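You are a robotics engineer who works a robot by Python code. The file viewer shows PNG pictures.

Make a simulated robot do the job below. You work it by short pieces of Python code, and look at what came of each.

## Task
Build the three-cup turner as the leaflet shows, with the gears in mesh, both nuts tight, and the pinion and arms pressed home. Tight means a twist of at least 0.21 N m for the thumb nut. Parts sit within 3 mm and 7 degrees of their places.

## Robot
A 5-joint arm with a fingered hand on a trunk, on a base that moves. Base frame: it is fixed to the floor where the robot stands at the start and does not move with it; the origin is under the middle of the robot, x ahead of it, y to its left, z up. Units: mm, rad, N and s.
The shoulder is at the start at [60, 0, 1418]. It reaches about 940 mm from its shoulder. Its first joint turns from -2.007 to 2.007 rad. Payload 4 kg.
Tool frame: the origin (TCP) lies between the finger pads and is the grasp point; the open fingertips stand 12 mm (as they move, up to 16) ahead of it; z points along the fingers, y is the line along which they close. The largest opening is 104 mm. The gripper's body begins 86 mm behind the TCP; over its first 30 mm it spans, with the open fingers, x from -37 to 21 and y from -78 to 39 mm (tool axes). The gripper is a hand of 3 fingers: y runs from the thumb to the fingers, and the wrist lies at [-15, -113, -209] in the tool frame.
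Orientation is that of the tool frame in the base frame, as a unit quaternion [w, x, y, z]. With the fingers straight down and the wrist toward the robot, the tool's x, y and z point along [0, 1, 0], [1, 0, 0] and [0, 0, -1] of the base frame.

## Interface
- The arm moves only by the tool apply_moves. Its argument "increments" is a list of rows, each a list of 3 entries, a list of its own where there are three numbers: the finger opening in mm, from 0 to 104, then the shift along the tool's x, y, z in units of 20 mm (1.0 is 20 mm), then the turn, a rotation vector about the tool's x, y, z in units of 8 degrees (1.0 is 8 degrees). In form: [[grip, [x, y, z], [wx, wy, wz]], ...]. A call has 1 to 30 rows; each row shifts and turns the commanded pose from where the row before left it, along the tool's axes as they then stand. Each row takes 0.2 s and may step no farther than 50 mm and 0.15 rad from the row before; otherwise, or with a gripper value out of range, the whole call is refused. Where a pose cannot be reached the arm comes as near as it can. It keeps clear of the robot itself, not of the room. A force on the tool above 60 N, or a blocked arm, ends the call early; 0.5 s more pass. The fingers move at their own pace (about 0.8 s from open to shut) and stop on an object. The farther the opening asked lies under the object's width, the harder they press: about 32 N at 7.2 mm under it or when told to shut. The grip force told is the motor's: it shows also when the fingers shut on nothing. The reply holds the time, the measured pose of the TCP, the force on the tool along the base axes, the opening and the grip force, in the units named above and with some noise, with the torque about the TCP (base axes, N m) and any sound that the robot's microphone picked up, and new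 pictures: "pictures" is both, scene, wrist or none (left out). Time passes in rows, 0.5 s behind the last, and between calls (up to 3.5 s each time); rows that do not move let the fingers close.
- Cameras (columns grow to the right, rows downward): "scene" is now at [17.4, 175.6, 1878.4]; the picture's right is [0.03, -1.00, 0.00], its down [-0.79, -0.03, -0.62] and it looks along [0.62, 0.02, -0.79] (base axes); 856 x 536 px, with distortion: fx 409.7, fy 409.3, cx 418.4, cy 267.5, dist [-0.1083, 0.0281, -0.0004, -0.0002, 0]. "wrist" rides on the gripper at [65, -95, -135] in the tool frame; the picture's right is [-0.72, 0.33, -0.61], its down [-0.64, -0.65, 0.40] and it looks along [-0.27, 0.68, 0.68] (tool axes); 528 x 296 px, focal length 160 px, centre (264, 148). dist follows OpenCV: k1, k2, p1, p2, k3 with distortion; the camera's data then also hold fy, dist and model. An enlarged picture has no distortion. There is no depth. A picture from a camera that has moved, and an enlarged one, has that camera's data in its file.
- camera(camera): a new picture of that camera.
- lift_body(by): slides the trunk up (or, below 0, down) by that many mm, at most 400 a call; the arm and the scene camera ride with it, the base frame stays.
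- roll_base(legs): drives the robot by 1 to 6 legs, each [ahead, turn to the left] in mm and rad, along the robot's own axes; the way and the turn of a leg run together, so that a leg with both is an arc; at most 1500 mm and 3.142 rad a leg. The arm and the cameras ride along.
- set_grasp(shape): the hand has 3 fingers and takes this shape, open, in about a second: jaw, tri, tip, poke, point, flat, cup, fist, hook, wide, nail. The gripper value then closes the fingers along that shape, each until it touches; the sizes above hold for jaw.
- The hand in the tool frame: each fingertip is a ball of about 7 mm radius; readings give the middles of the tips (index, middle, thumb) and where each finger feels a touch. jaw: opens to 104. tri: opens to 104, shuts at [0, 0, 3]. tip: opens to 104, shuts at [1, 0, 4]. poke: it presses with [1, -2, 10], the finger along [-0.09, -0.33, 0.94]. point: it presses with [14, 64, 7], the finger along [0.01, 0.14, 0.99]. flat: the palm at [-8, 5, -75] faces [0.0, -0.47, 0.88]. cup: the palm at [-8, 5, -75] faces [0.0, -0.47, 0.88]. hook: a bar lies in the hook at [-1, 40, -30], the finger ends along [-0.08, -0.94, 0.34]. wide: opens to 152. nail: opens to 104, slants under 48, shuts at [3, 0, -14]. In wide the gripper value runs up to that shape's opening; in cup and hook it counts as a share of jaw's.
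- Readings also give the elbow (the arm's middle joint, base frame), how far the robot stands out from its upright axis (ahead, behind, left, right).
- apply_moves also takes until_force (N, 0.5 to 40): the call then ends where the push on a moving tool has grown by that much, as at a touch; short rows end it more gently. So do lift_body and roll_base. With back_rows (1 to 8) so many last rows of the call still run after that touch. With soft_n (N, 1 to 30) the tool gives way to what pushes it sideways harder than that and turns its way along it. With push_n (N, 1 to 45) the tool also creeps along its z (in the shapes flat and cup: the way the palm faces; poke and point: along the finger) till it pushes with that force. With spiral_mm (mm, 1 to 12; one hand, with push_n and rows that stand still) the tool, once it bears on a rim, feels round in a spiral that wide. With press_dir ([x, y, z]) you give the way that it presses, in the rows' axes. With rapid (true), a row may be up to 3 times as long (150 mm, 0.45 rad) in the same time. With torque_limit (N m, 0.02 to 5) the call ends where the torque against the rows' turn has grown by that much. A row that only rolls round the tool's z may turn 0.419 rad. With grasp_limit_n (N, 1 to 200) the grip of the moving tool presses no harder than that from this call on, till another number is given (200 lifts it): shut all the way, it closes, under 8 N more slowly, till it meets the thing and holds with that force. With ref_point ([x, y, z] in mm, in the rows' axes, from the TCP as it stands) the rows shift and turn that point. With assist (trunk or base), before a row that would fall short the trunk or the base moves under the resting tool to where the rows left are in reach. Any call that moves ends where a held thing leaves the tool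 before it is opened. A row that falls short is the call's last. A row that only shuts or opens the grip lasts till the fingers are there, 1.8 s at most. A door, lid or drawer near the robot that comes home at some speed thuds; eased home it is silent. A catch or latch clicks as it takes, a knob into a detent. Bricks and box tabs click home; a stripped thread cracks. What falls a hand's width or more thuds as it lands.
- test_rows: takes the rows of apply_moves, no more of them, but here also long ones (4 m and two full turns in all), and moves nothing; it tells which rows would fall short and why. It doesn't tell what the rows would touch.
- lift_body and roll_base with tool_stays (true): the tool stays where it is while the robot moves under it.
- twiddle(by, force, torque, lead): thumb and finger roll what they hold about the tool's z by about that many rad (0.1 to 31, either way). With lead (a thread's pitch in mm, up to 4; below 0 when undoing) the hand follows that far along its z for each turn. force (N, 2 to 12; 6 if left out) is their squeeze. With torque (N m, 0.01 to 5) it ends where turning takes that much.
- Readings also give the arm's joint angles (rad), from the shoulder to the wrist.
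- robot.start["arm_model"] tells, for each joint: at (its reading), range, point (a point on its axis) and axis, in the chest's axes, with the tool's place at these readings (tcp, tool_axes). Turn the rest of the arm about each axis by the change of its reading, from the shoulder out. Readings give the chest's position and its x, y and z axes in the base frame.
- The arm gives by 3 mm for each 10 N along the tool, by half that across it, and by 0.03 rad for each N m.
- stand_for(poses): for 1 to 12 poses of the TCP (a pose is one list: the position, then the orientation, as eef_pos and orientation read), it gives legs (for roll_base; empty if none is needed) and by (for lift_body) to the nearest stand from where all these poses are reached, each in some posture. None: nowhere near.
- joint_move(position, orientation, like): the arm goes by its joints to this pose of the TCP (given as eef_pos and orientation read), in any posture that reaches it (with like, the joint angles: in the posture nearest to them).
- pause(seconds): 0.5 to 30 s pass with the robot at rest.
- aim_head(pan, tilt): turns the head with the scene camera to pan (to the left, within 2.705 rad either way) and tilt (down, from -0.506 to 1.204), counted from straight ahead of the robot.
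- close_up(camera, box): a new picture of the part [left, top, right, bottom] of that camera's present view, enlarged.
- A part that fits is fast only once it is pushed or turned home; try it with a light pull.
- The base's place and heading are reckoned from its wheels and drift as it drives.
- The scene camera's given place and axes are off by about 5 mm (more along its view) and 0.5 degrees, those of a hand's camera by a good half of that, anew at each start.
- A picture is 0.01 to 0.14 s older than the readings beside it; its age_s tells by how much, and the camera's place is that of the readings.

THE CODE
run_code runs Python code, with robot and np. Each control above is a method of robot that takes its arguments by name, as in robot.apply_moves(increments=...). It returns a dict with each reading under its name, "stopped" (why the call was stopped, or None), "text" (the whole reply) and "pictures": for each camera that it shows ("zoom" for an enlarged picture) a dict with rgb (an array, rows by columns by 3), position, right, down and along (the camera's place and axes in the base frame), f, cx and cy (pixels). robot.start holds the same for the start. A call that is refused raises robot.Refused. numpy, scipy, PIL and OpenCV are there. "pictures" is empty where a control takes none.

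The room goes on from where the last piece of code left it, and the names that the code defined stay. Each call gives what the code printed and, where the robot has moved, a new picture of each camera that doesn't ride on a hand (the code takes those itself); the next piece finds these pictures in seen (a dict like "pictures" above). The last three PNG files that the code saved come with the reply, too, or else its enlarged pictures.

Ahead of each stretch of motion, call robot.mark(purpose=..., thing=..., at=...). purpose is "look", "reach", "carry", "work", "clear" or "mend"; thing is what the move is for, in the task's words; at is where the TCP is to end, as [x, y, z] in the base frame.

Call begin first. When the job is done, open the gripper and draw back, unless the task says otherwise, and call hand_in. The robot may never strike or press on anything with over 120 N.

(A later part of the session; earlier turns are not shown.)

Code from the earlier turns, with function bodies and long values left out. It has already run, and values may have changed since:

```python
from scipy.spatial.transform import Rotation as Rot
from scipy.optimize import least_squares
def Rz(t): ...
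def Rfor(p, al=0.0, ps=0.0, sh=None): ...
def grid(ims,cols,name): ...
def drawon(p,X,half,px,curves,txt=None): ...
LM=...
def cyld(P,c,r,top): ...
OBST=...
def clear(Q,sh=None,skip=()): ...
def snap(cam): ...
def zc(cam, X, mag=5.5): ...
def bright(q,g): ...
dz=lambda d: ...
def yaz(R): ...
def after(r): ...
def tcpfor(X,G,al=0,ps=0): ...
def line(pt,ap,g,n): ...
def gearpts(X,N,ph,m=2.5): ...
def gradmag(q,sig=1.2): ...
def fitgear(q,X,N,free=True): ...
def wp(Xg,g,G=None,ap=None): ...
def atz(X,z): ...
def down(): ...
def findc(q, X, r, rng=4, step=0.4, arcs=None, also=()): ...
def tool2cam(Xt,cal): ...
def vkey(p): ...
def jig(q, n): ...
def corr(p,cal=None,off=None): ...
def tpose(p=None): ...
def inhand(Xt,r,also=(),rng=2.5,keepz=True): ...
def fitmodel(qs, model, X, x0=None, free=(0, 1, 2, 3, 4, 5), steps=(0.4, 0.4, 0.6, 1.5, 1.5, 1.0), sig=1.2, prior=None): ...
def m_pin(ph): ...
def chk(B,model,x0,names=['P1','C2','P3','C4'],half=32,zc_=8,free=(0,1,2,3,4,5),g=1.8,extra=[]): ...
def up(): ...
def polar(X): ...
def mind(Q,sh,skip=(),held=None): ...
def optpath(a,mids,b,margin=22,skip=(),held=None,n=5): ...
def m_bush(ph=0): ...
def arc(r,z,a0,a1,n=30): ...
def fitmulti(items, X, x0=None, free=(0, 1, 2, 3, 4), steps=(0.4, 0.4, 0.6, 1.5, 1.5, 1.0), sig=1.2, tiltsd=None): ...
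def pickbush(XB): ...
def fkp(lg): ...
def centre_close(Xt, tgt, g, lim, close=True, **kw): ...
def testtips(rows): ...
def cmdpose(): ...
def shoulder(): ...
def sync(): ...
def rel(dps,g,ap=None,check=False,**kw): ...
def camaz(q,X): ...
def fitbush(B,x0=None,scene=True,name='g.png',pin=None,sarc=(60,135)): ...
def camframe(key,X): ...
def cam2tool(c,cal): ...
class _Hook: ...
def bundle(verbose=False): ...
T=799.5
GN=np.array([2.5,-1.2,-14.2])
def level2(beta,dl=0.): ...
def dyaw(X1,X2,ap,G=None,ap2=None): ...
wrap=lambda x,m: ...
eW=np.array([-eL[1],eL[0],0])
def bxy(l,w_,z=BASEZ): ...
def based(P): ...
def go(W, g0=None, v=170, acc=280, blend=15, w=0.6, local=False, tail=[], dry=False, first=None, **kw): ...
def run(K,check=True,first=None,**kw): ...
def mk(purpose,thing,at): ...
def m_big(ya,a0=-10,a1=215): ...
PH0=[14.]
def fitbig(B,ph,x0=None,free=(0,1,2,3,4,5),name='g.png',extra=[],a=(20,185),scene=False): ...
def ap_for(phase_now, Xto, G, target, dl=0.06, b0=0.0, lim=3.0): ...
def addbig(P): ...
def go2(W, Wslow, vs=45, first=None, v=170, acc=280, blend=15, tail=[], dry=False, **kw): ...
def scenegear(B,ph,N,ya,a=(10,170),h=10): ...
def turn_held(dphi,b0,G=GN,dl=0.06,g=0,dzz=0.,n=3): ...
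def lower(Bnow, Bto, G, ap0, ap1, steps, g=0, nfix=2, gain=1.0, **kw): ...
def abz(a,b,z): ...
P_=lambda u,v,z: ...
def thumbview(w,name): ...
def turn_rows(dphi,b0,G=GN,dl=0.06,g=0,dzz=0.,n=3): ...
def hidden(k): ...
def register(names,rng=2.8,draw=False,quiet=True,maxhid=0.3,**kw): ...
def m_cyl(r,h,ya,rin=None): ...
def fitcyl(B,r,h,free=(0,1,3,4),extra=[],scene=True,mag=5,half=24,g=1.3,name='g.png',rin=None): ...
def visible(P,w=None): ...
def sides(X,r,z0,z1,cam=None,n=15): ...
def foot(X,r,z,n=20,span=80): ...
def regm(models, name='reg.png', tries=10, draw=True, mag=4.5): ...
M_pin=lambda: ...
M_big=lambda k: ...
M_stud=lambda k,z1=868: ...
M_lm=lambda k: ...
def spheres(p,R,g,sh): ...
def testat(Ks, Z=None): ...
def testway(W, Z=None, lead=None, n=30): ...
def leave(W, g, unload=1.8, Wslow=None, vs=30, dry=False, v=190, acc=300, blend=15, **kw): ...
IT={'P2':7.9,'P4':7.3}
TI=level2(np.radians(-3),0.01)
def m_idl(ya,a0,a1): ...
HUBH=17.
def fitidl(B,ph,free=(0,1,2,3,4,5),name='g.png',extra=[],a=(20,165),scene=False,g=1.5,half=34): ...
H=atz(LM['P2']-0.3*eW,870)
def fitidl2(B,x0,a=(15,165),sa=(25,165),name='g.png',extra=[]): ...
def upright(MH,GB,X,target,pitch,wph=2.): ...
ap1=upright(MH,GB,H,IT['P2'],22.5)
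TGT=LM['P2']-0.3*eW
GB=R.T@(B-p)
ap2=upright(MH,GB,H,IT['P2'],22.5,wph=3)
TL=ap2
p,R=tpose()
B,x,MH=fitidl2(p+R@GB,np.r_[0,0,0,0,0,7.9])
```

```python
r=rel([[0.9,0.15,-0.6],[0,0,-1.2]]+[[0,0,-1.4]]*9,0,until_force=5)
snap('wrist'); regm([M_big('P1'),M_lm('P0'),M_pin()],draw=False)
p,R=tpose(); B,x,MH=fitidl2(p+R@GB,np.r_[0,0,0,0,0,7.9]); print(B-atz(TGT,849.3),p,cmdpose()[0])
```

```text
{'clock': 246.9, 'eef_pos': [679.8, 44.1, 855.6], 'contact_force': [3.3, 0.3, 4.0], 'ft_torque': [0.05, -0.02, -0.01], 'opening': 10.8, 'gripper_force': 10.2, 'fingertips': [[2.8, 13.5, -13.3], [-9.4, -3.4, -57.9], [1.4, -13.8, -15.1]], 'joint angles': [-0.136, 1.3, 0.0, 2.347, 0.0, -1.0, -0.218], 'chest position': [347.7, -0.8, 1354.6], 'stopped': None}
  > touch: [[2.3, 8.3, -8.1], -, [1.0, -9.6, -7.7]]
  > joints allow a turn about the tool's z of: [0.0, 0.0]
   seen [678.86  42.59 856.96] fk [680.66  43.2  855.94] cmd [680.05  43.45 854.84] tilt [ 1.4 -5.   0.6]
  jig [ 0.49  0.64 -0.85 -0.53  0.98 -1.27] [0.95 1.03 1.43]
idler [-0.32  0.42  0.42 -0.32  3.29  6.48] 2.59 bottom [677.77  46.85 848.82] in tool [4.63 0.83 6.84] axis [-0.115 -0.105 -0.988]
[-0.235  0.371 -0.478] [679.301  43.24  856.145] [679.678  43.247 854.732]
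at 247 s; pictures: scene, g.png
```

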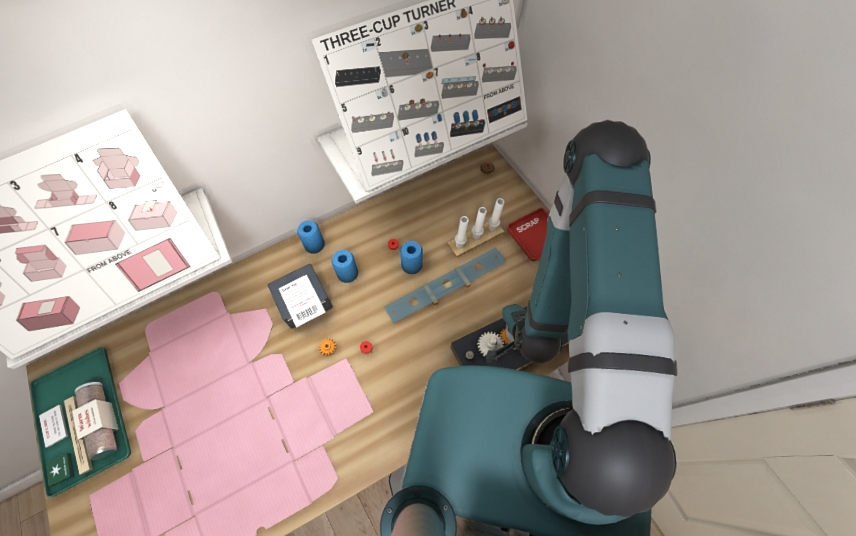

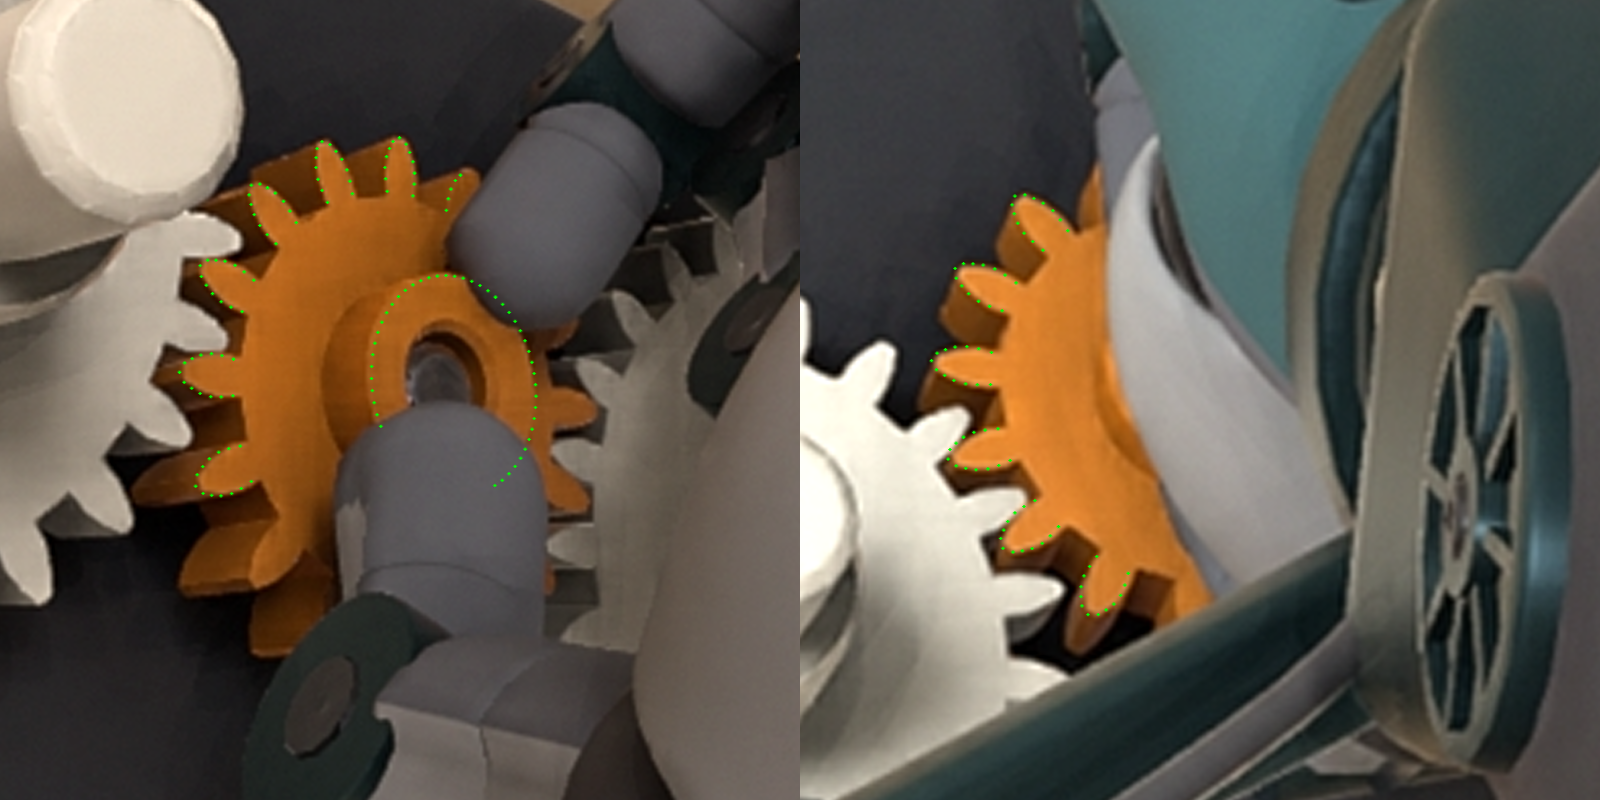

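```python
OBST.pop('idlerB',None); OBST['iP2']=lambda Q,c=LM['P2'].copy():np.minimum(cyld(Q,c,9,866.5),cyld(Q,c,22.5,859.5))
pc,Rc=sync(); XI=atz(LM['idlerB']+[0.1,0.1,0],T+10)
W=[list(pc+[4,3,42])+list(TL)+[23],wp(np.array([700,150,918]),23,ap=TI),wp(np.array([600,380,880]),23,ap=TI),wp(atz(XI,858)+[3,-8,0],23,ap=TI),wp(atz(XI,838),23,ap=TI)]
Q=leave(W,21,Wslow=wp(atz(XI,826),23,ap=TI),vs=22,dry=True)
mk('reach','idler gear',wp(atz(XI,816.5),23,ap=TI))
r=leave(W,21,Wslow=wp(atz(XI,826),23,ap=TI),vs=22); TL=TI
snap('wrist'); B,x=fitidl(atz(XI,T),9.6,free=(0,1,5),a=(-10,175),g=1.1); p,R=tpose(); print(B-(p+R@GN))
B,x=fitidl(atz(XI,T),9.6,free=(0,1,2,5),a=(-10,175),g=1.1); print(B-(p+R@GN),p,cmdpose()[0])
```

```text
22 {'box': 37.0, 'gP1': 17.0, 'iP2': 39.0}
every row is in reach
22 {'box': 37.0, 'gP1': 17.0, 'iP2': 39.0}
{'clock': 252.6, 'eef_pos': [563.1, 473.9, 812.7], 'contact_force': [0.7, -1.3, -0.3], 'ft_torque': [-0.01, -0.03, 0.0], 'opening': 22.4, 'gripper_force': 0.2, 'fingertips': [[2.0, 18.2, -13.5], [-9.5, -3.6, -47.3], [3.1, -19.8, -14.3]], 'joint angles': [-1.23, 1.401, 0.0, 1.728, 0.0, -0.648, -0.086], 'chest position': [347.5, -0.7, 1354.5], 'stopped': None}
  > joints allow a turn about the tool's z of: [0.0, 0.0]
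   seen [562.04 472.45 813.15] fk [563.15 472.47 812.69] cmd [561.75 472.09 811.96] tilt [ 0.4 -0.8 -1.2]
idler [0.49 0.51 0.   0.   0.   9.16] 1.11 bottom [558.77 472.17 799.5 ] in tool [ 3.8  -1.29 13.46] axis [-0.053  0.011 -0.999] phase in hand 2.27
[  0.221   0.15  -27.685]
idler [ 0.78  0.76 -0.44  0.    0.    9.16] 1.11 bottom [559.06 472.42 799.06] in tool [ 3.61 -0.98 13.91] axis [-0.053  0.011 -0.999] phase in hand 2.26
[  0.51    0.397 -28.129] [562.04  472.447 813.151] [561.721 471.793 812.193]
at 253 s; pictures: scene, g.png
```

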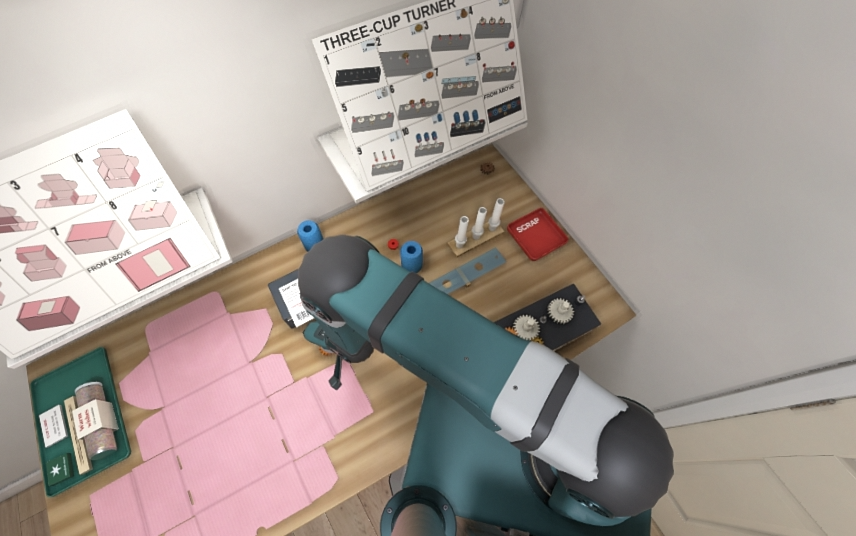

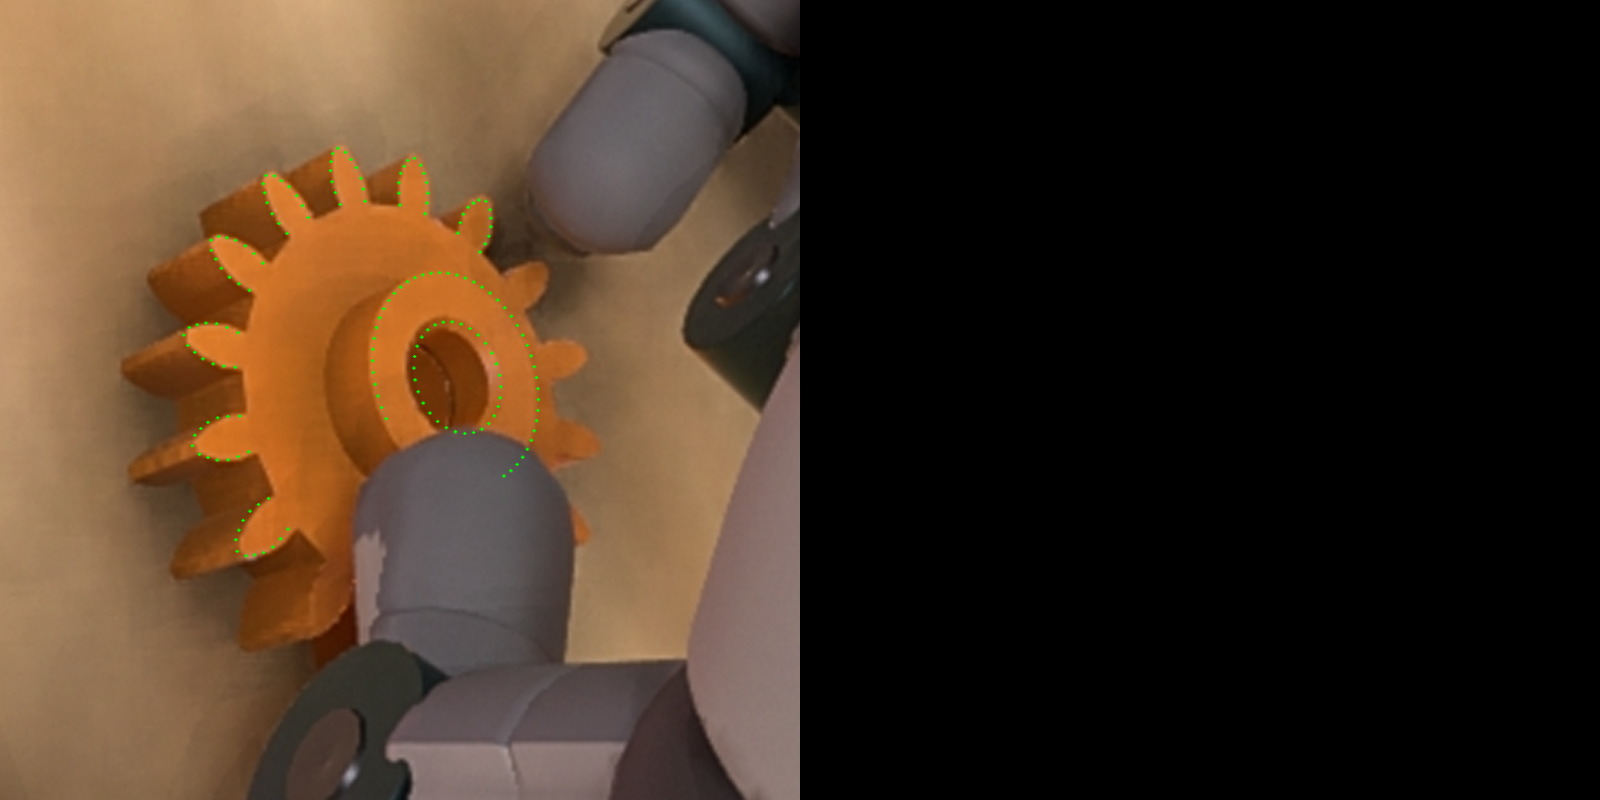

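```python
r=rel([[0.3,0.4,-2.5],[0,0,-2.5],[0,0,-2],[0,0,-1.5],[0,0,-1.2],[0,0,-1.0],[0,0,-1.0]],23,until_force=2.5)
r=rel([[0,0,0]]*2,0,grasp_limit_n=6,push_n=3,press_dir=down())
snap('wrist'); B,x=fitidl(atz(XI,T),9.2,a=(25,165),g=1.1); p,R=tpose(); print(B-(p+R@GN),cmdpose()[0],p)
```

```text
{'clock': 254.4, 'eef_pos': [562.4, 473.5, 803.6], 'contact_force': [-0.6, 0.3, -0.2], 'ft_torque': [0.03, -0.04, 0.01], 'opening': 23.6, 'gripper_force': 0.0, 'fingertips': [[2.0, 19.0, -14.8], [-9.5, -3.6, -47.3], [1.9, -20.5, -15.2]], 'joint angles': [-1.23, 1.428, 0.0, 1.702, 0.0, -0.648, -0.086], 'chest position': [347.5, -0.8, 1354.5], 'stopped': "stopped in row 6: the force on the tool changed by as much as was asked; the commanded pose now lies on the row's line, as far along as the tool got"}
  > touch: [-, -, [2.7, -19.7, -7.5]]
  > joints allow a turn about the tool's z of: [0.0, 0.0]
  > stopped in row 6: the force on the tool changed by as much as was asked; the commanded pose now lies on the row's line, as far along as the tool got
   seen [562.83 472.4  802.39] fk [563.1  472.24 803.32] cmd [562.02 472.19 800.49] tilt [ 2.9 -0.4 -1.5]
{'clock': 255.9, 'eef_pos': [562.3, 473.3, 803.4], 'contact_force': [0.5, -0.7, 3.4], 'ft_torque': [0.05, -0.02, 0.0], 'opening': 12.8, 'gripper_force': 6.1, 'fingertips': [[2.9, 12.9, -14.4], [-7.7, -2.8, -53.3], [3.6, -15.2, -15.9]], 'joint angles': [-1.23, 1.429, 0.0, 1.7, 0.0, -0.649, -0.084], 'chest position': [347.4, -1.1, 1354.6], 'stopped': None}
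  > mean force: [-0.33, -0.18, 2.93]
  > touch: [[3.3, 9.1, -10.4], -, [1.7, -9.4, -11.1]]
  > joints allow a turn about the tool's z of: [0.0, 0.0]
idler [ 2.35  2.33 -3.08  1.76  0.39  8.84] 1.04 bottom [560.63 473.99 796.42] in tool [2.87 1.06 5.6 ] axis [-0.067 -0.013 -0.998] phase in hand 2.0
[  1.321   2.277 -19.761] [562.468 472.455 801.586] [562.797 472.191 802.144]
at 256 s; pictures: scene, g.png
```

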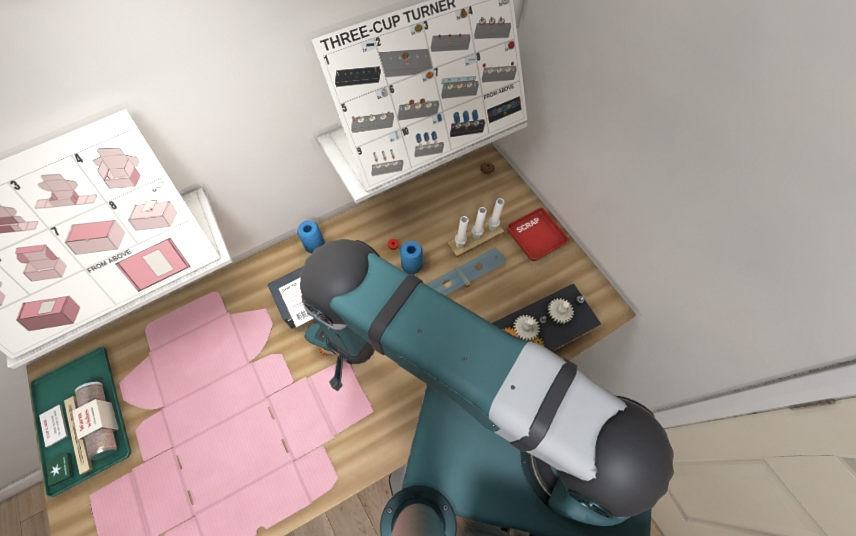

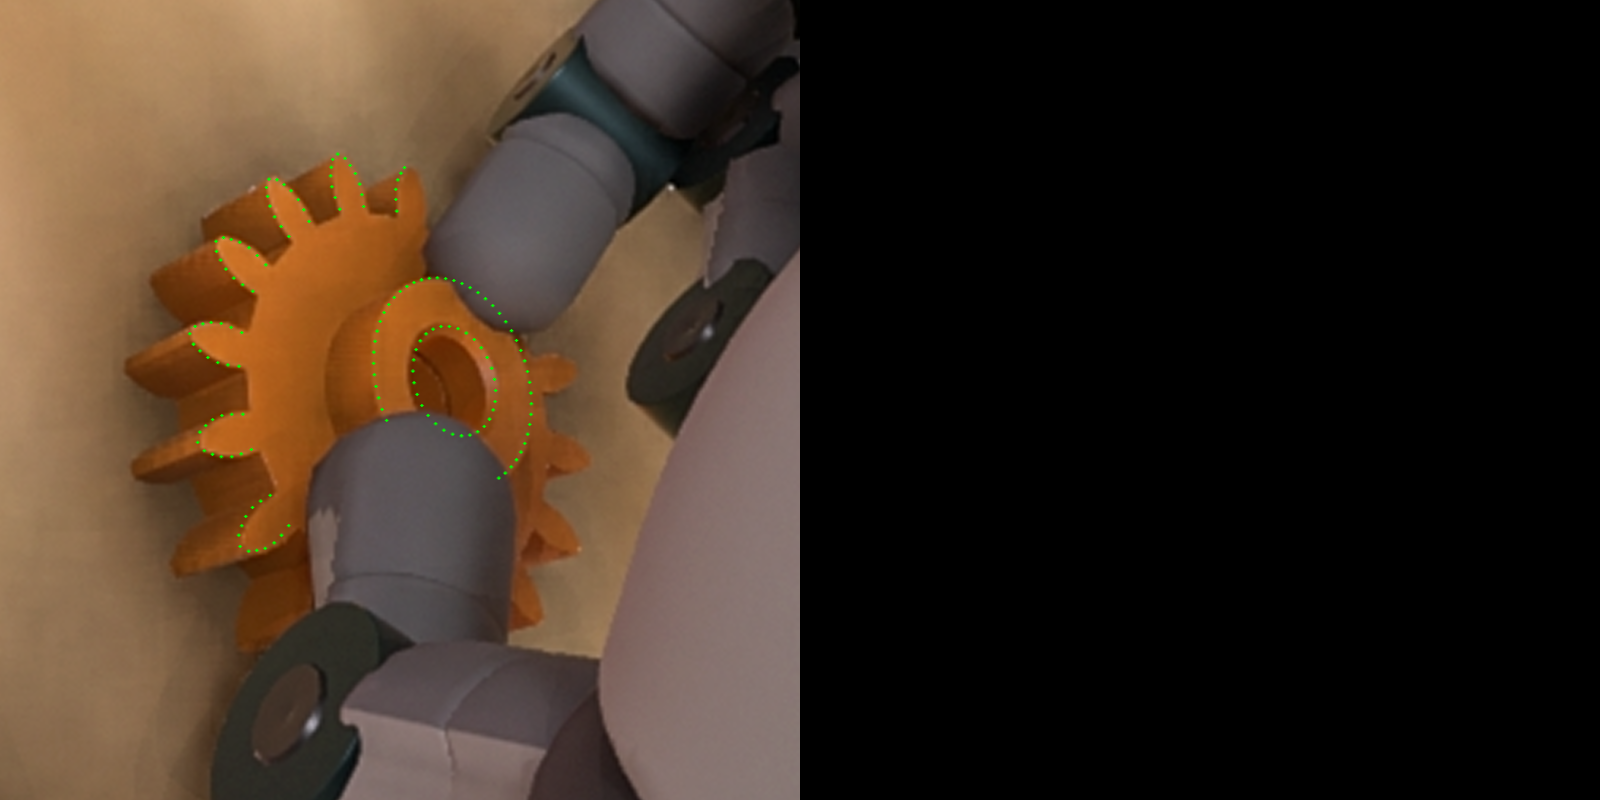

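```python
GB=np.array([3.2,0.2,5.0]); TGT=LM['P4']-0.4*eW; H=atz(TGT,871); apx=level2(np.radians(-5),0.0)
HG=[list(GB+[15*np.cos(a),15*np.sin(a),-5])+[8] for a in np.radians(range(0,360,45))]
pc,Rc=sync(); a=list(pc+[2,-3,24])+list(TI)+[0]; b=wp(H+[5,4,14],0,G=GB,ap=apx)
W=optpath(a,[[640,340,865,*TI,0],[720,180,895,*apx,0],[770,40,900,*apx,0]],b,margin=22,held=HG); W=[a]+W
print(np.round(W))
Q=go2(W,wp(H,0,G=GB,ap=apx),vs=25,dry=True,v=170,acc=200); print({k:v for k,v in zip(OBST,mind(Q[1:],shoulder(),held=HG).min(0).round(0)) if v<50})
mk('carry','idler gear',wp(atz(H,849.3),0,G=GB,ap=apx))
r=rel([[0,0,3],[0,0,5]],0)
snap('wrist'); p,R=tpose(); B,x=fitidl(p+R@GB,8.8,a=(25,165),g=1.1)
```

```text
min clearance 17.4
[[564. 469. 826.   0.  -0.   0.]
 [662. 309. 884.   0.  -0.   0.]
 [745. 160. 927.   0.  -0.   0.]
 [792.  38. 935.   0.  -0.   0.]
 [747. -29. 890.   0.  -0.   0.]]
27 ({'table': (36.1, 0, 15), 'box': (36.9, 0, 14), 'pinion': (31.9, 26, 19), 'base': (35.3, 26, 15), 'gP3': (20.2, 20, 18), 'gP5': (24.4, 26, 2), 'nutB': (35.7, 4, 15)}, 338, 512)
every row is in reach
{'table': np.float64(33.0), 'box': np.float64(38.0), 'pinion': np.float64(30.0), 'base': np.float64(20.0), 'gP3': np.float64(8.0), 'gP5': np.float64(10.0), 'plate': np.float64(38.0), 'nutB': np.float64(22.0)}
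{'clock': 256.7, 'eef_pos': [560.5, 470.2, 809.0], 'contact_force': [0.5, -0.2, 0.0], 'ft_torque': [-0.01, 0.0, 0.01], 'opening': 11.9, 'gripper_force': 6.0, 'fingertips': [[2.8, 12.7, -12.8], [-7.6, -2.7, -59.2], [3.6, -15.2, -15.9]], 'joint angles': [-1.232, 1.41, 0.0, 1.724, 0.0, -0.653, -0.084], 'chest position': [347.4, -0.8, 1354.5], 'stopped': None}
  > touch: [[1.7, 8.3, -9.3], -, [1.9, -8.6, -9.0]]
  > joints allow a turn about the tool's z of: [0.0, 0.0]
   seen [561.86 470.45 809.49] fk [561.56 471.21 809.45] cmd [562.47 472.46 809.59] tilt [2.1 0.1 0.7]
idler [ 1.78  1.63 -2.83  4.71 -3.77  9.57] 1.05 bottom [560.89 473.12 801.51] in tool [2.07 2.21 7.92] axis [-0.01  -0.085 -0.996] phase in hand 2.62
at 257 s; pictures: scene, g.png
```

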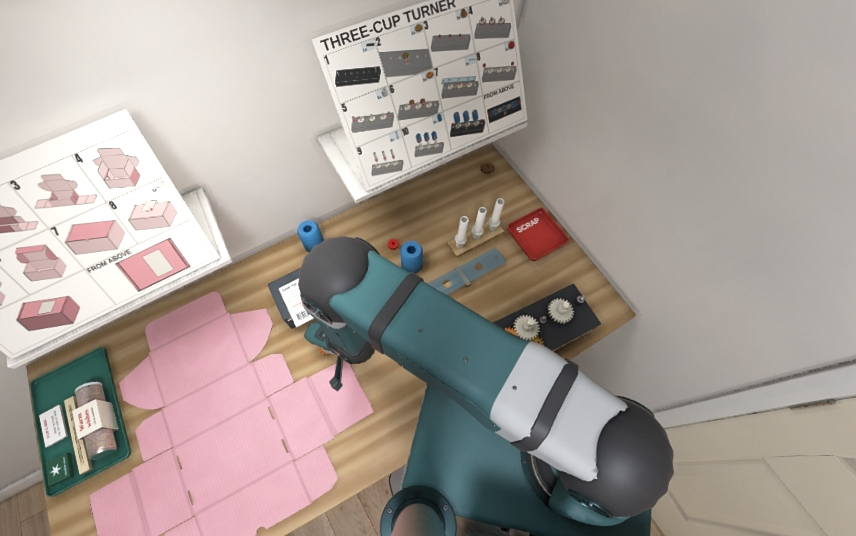

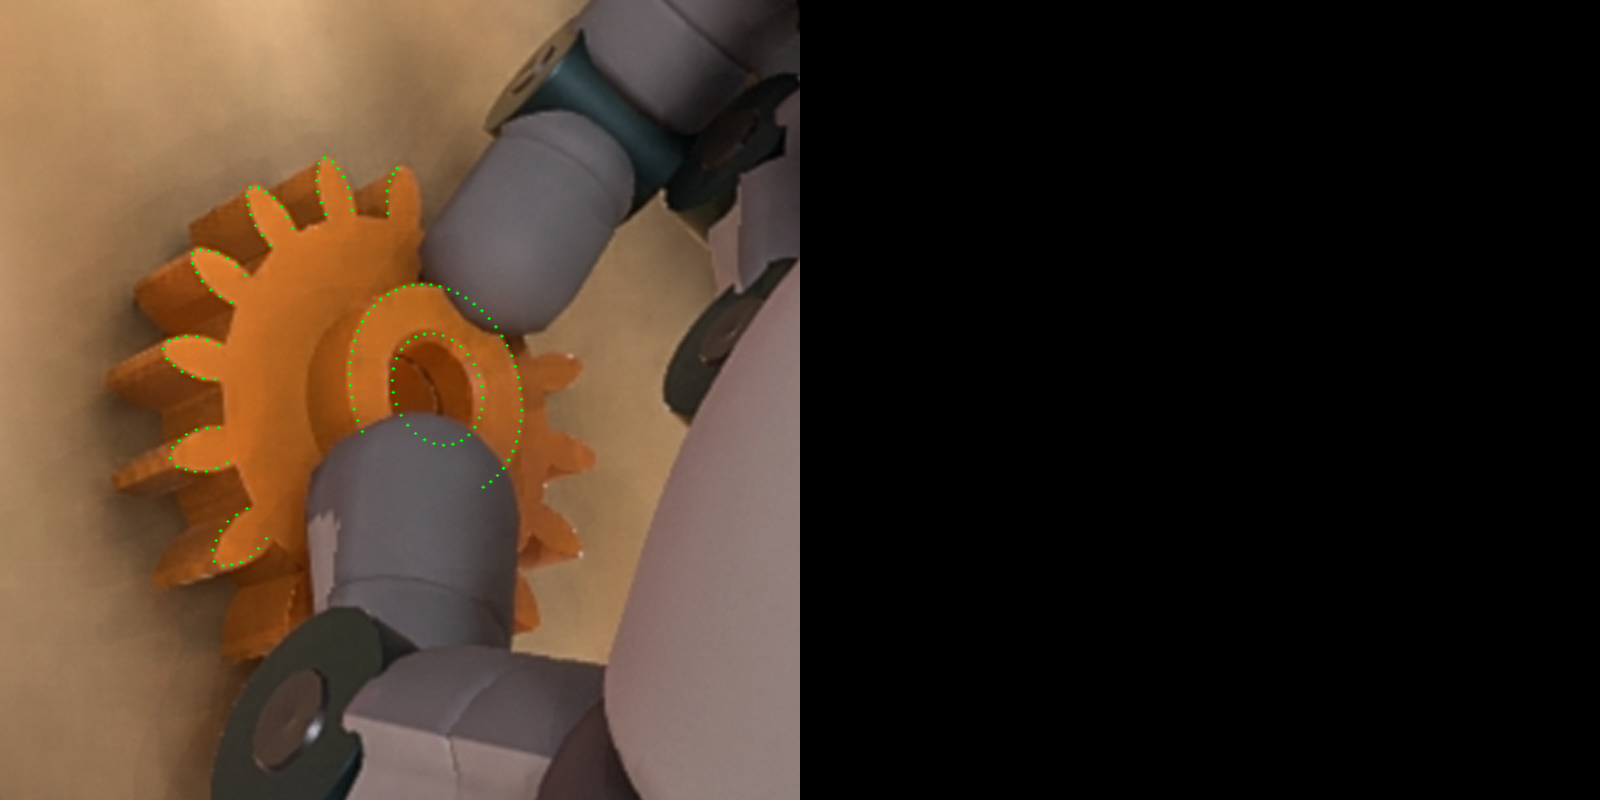

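```python
GB=np.array([2.8,1.4,7.0]); apx=level2(np.radians(-3),-0.09)
W=[list(tpose()[0]+[3,-5,22])+list(TI)+[0],[680,290,858,*TI,0],[772,115,888,*apx,0],wp(atz(H+60*eW,890),0,G=GB,ap=apx),wp(H+[3,2,14],0,G=GB,ap=apx),wp(H+[0,0,6],0,G=GB,ap=apx)]
Q=go2(W,wp(H,0,G=GB,ap=apx),vs=25,dry=True,v=170,acc=220); print({k:v for k,v in zip(OBST,mind(Q[1:],shoulder(),held=HG).min(0).round(0)) if v<50})
r=go2(W,wp(H,0,G=GB,ap=apx),vs=25,v=170,acc=220); TL=apx
snap('wrist'); regm([M_big('P3'),M_lm('P0'),M_pin()])
p,R=tpose(); B,x=fitidl(p+R@GB,0.,a=(25,165),g=1.1); B,x,MH=fitidl2(B,np.r_[0,0,0,x[3:]]); GB=R.T@(B-p); print(B-TGT,p,cmdpose()[0])
```

```text
24 ({'table': (44.3, 0, 15), 'box': (37.5, 0, 14), 'pinion': (37.1, 23, 19), 'base': (37.1, 23, 0), 'gP3': (20.8, 23, 19), 'gP5': (22.3, 23, 2), 'plate': (35.5, 6, 0), 'nutB': (30.3, 4, 15)}, 348, 506)
every row is in reach
{'table': np.float64(42.0), 'box': np.float64(42.0), 'pinion': np.float64(31.0), 'base': np.float64(22.0), 'gP3': np.float64(11.0), 'gP5': np.float64(10.0), 'plate': np.float64(21.0), 'nutB': np.float64(16.0)}
24 ({'table': (44.3, 0, 15), 'box': (37.5, 0, 14), 'pinion': (37.1, 23, 19), 'base': (37.1, 23, 0), 'gP3': (20.8, 23, 19), 'gP5': (22.3, 23, 2), 'plate': (35.5, 6, 0), 'nutB': (30.3, 4, 15)}, 348, 506)
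{'clock': 261.8, 'eef_pos': [741.3, -33.8, 878.1], 'contact_force': [-0.7, 0.1, -0.6], 'ft_torque': [0.01, 0.01, 0.04], 'opening': 11.1, 'gripper_force': 6.2, 'fingertips': [[3.4, 11.7, -13.6], [-7.6, -2.7, -59.2], [3.8, -14.9, -15.2]], 'joint angles': [0.129, 1.203, 0.0, 2.297, 0.0, -0.916, -0.101], 'chest position': [347.6, -0.9, 1354.5], 'stopped': None}
  > touch: [[1.1, 6.8, -8.7], -, [1.6, -9.8, -7.4]]
  > joints allow a turn about the tool's z of: [0.0, 0.0]
   seen [739.74 -34.06 878.23] fk [740.39 -33.06 877.38] cmd [740.93 -32.91 878.23] tilt [-0.8 -0.9  1.5]
  jig [ 0.33  0.11  0.52  0.66 -1.   -3.  ] [0.99 1.02]
idler [ 1.08 -1.7  -1.45 -8.34 -3.68 -2.98] 0.92 bottom [741.99 -33.17 870.04] in tool [1.23 2.69 8.42] axis [ 0.09  -0.158 -0.983] phase in hand 22.48
idler [-2.19  1.11  2.52 -8.36 -1.7  -4.01] 2.16 bottom [739.8  -32.07 872.55] in tool [2.1  0.24 6.06] axis [ 0.092 -0.124 -0.988]
[-2.    -1.548  9.175] [740.015 -33.862 878.716] [740.668 -33.299 878.309]
at 262 s; pictures: scene, reg.png, g.png
```

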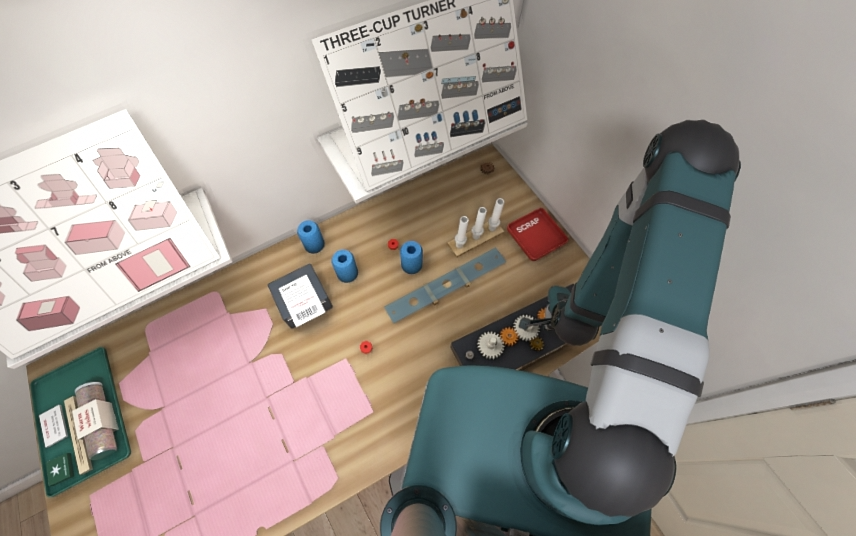

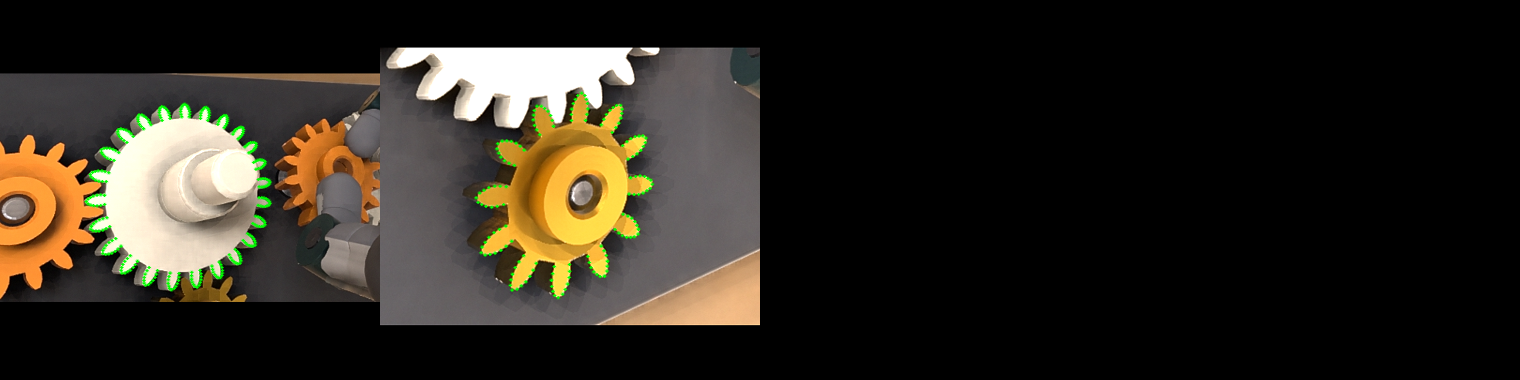

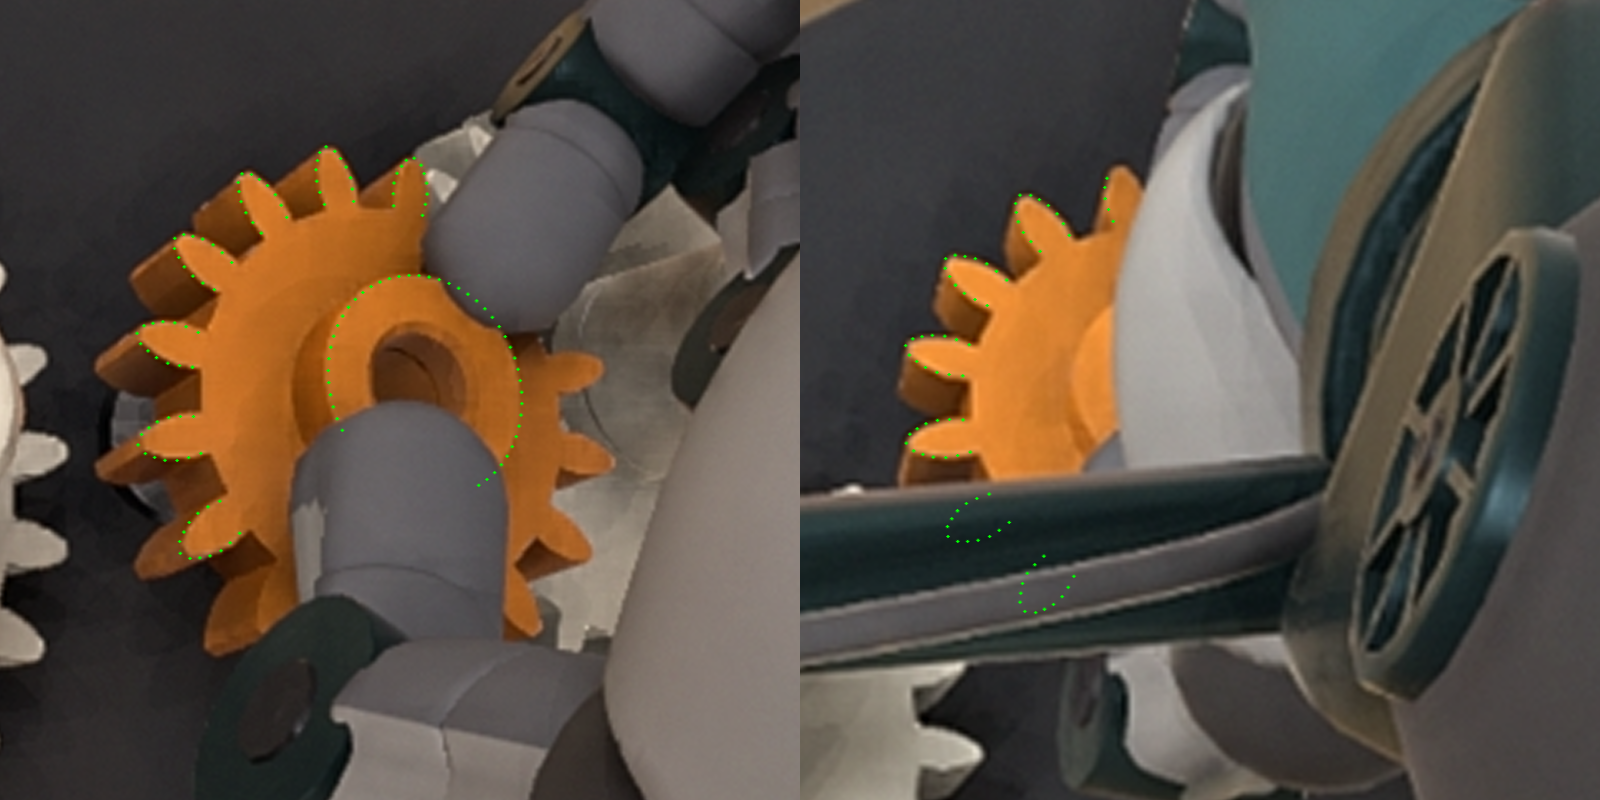

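```python
def m_idl(ya,a0,a1):
    def m(ph):
        G=gearpts([0,0,10.],16,ph); G0=gearpts([0,0,10.],16,PH0[0]); an=(np.degrees(np.arctan2(G0[:,1],G0[:,0]))-ya-a0)%360; an2=(np.degrees(np.arctan2(G0[:,1],G0[:,0]))-ya)%360
        return np.vstack([G[(an<a1-a0)|((an2>215)&(an2<305))],arc(8.95,HUBH,ya-120,ya+150,45),arc(4.7,HUBH,0,350,30)])
    return m
B,x,MH=fitidl2(B,np.r_[0,0,0,x[3:]],sa=(10,105)); GB=R.T@(B-p); print(B-TGT)
ap1=upright(MH,GB,H,IT['P4'],22.5)
TL_=TL; TL=level2(np.radians(5),-0.12); ap1=upright(MH,GB,H,IT['P4'],22.5); TL=TL_
for g in (0,20): print(clear(np.array([wp(atz(H,z_),g,G=GB,ap=ap1) for z_ in (866,849.3)])))
```

```text
idler [-0.45  0.02  0.79 -9.65 -0.66 -4.22] 2.32 bottom [739.35 -32.05 873.35] in tool [ 2.06 -0.29  5.32] axis [ 0.115 -0.107 -0.988]
[-2.453 -1.53   9.968]
pose [-5.7  6.4] left [ 0.55  3.26 -0.89]
pose [-5.7  6.4] left [ 0.55  3.26 -0.89]
({'pinion': (19.7, 1, 19), 'base': (13.3, 1, 0), 'gP3': (6.6, 1, 15), 'gP5': (-0.9, 1, 13)}, 359, 371)
({'pinion': (17.9, 1, 19), 'base': (12.9, 1, 0), 'gP3': (5.1, 1, 15), 'gP5': (-0.9, 1, 13)}, 359, 371)
at 262 s; pictures: g.png
```

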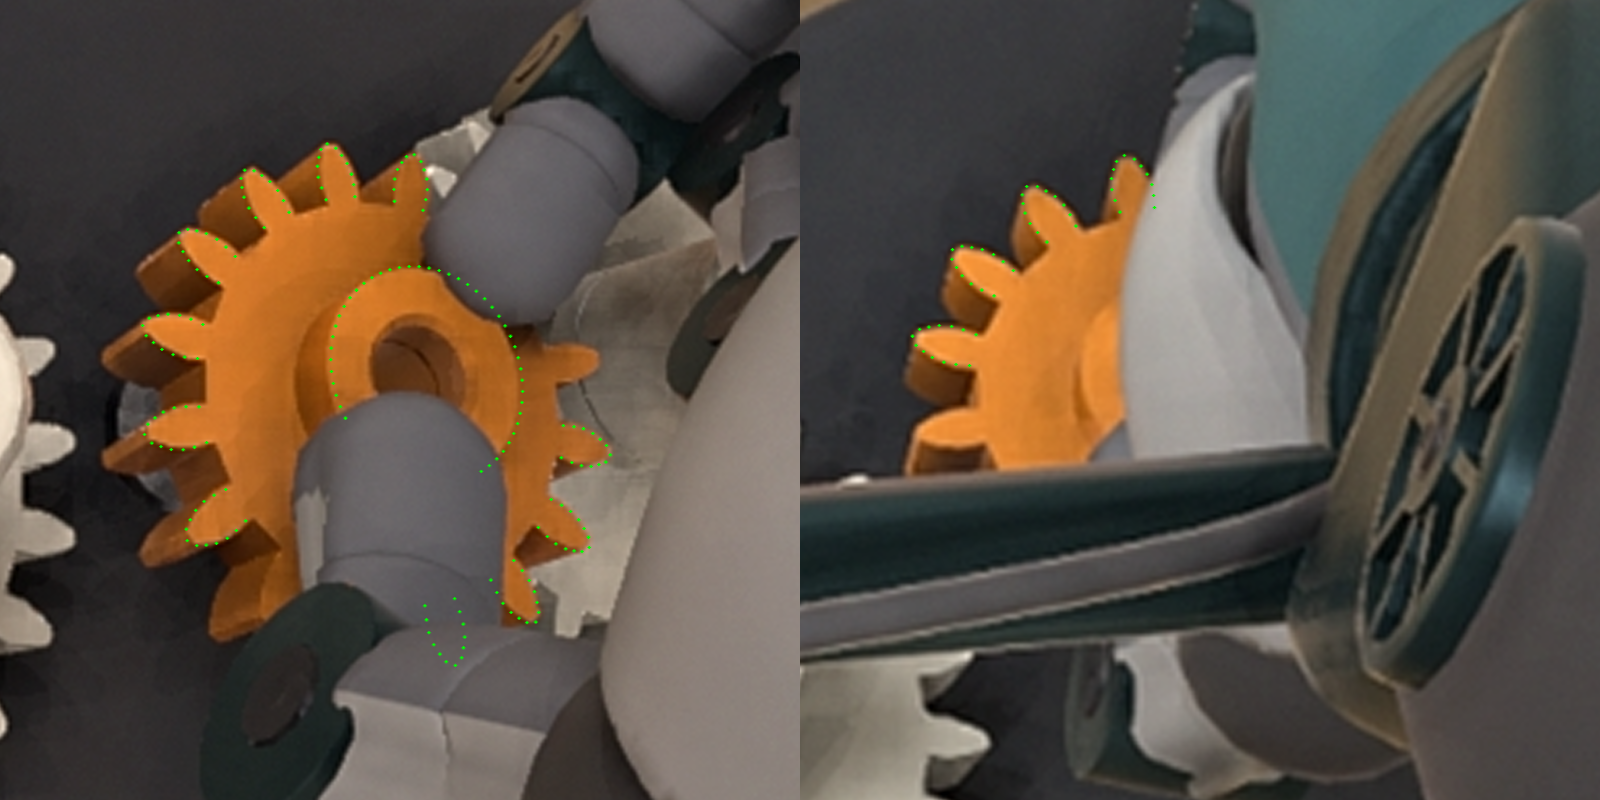

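```python
ap1=(np.radians(-4.8),np.radians(6.6))
r=lower(B+[0.7,0.3,0],TGT,GB,TL,ap1,[1,1,1,1,1,0.6,0.0],nfix=6); TL=ap1
snap('wrist'); regm([M_big('P3'),M_pin()],draw=False)
p,R=tpose(); B,x,MH=fitidl2(p+R@GB,np.r_[0,0,0,-3,0,7.3],sa=(10,105)); GB=R.T@(B-p); print(B-TGT,p,cmdpose()[0])
```

```text
{'clock': 263.4, 'eef_pos': [741.3, -31.3, 871.7], 'contact_force': [0.0, -0.9, -0.1], 'ft_torque': [0.02, 0.01, -0.02], 'opening': 11.2, 'gripper_force': 5.5, 'fingertips': [[3.4, 11.7, -13.6], [-7.6, -2.7, -59.2], [3.8, -14.9, -15.2]], 'joint angles': [0.15, 1.23, 0.0, 2.281, 0.0, -0.932, 0.112], 'chest position': [347.6, -0.9, 1354.5], 'stopped': None}
  > touch: [[0.8, 6.7, -8.0], -, [1.0, -9.8, -6.7]]
  > joints allow a turn about the tool's z of: [0.0, 0.0]
   seen [742.31 -32.21 871.5 ] fk [743.02 -32.94 871.64] cmd [741.88 -32.75 872.47] tilt [-1.6 -0.3  5.3]
  jig [-0.47 -0.95  1.12  0.54 -0.4  -3.75] [1.   0.95]
idler [-0.28 -0.28 -0.11 -4.27  1.02  6.28] 2.25 bottom [741.39 -30.83 867.36] in tool [ 1.72 -0.48  5.42] axis [ 0.137 -0.086 -0.987]
[-0.408 -0.309  3.98 ] [741.806 -33.035 872.602] [741.993 -33.146 872.42 ]
at 263 s; pictures: scene, g.png
```

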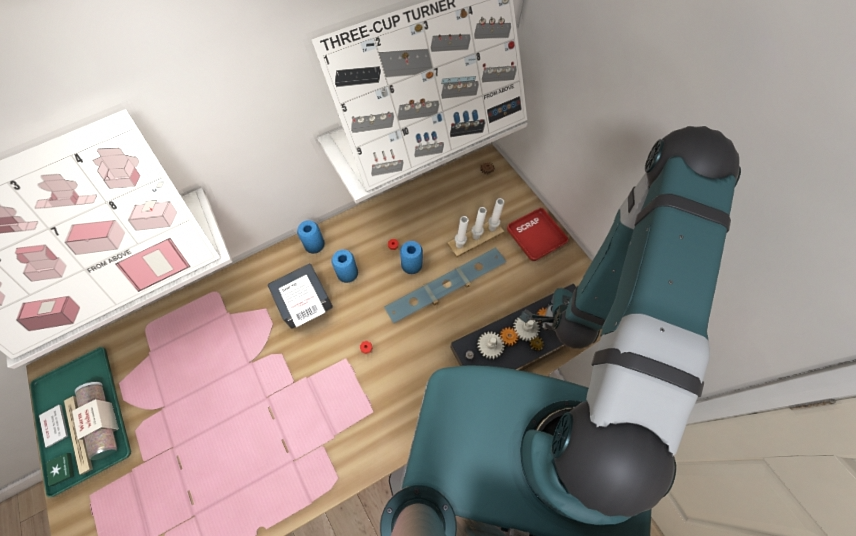

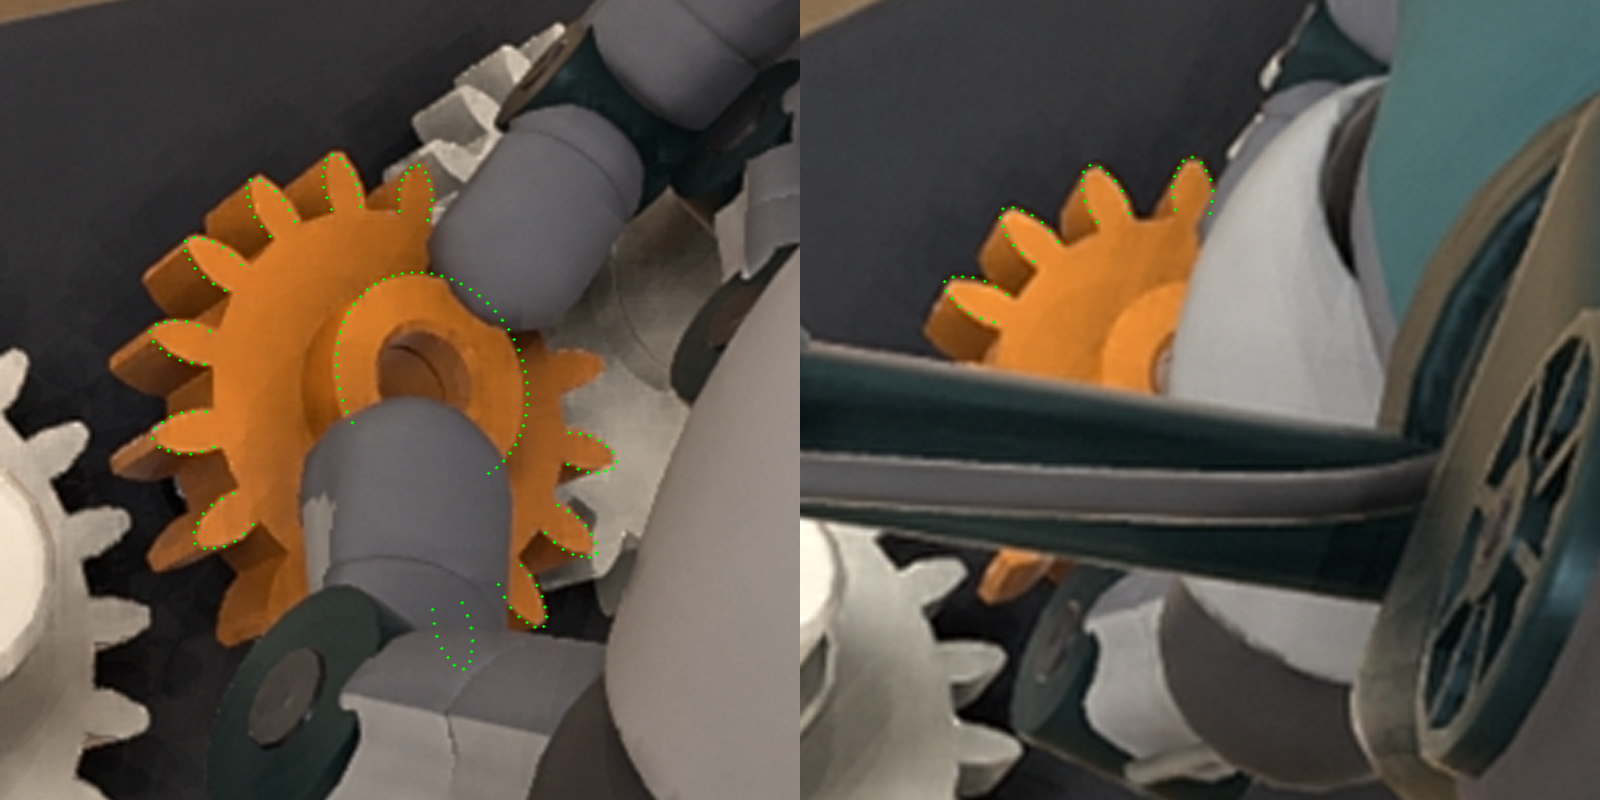

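```python
r=rel([[0.4,0.2,-1.2],[0.2,0,-1.3]]+[[0,0,-1.4]]*3+[[0,-0.12,-1.4]]*7+[[0,0,-1.2]]*2,0,until_force=5)
snap('wrist'); regm([M_big('P3'),M_pin()],draw=False)
p,R=tpose(); B,x,MH=fitidl2(p+R@GB,np.r_[0,0,0,-2,0,7.3],sa=(10,105)); print(B-atz(TGT,849.3),p,cmdpose()[0])
```

```text
{'clock': 266.4, 'eef_pos': [742.8, -32.9, 854.0], 'contact_force': [-0.2, 0.9, 1.5], 'ft_torque': [0.01, 0.01, -0.02], 'opening': 11.1, 'gripper_force': 6.0, 'fingertips': [[3.4, 11.7, -13.6], [-7.6, -2.7, -59.2], [2.9, -15.3, -14.6]], 'joint angles': [0.15, 1.285, 0.0, 2.238, 0.0, -0.942, 0.117], 'chest position': [347.6, -0.9, 1354.5], 'stopped': None}
  > touch: [[1.5, 7.1, -8.9], [-17.2, 31.2, -32.7], [1.0, -10.0, -8.2]]
  > joints allow a turn about the tool's z of: [0.0, 0.0]
   seen [741.67 -33.51 854.8 ] fk [742.38 -32.72 854.26] cmd [742.59 -33.79 853.52] tilt [0.7 0.1 1.5]
  jig [ 0.54  0.07  0.49  0.81 -0.82 -3.75] [1.02 0.94]
idler [ 0.36  0.39 -0.53 -0.91 -0.1   8.77] 2.28 bottom [742.13 -30.69 849.49] in tool [ 2.16 -0.18  5.95] axis [ 0.078 -0.092 -0.993]
[ 0.333 -0.174  0.19 ] [742.171 -33.31  855.258] [742.629 -33.654 853.543]
at 266 s; pictures: scene, g.png
```

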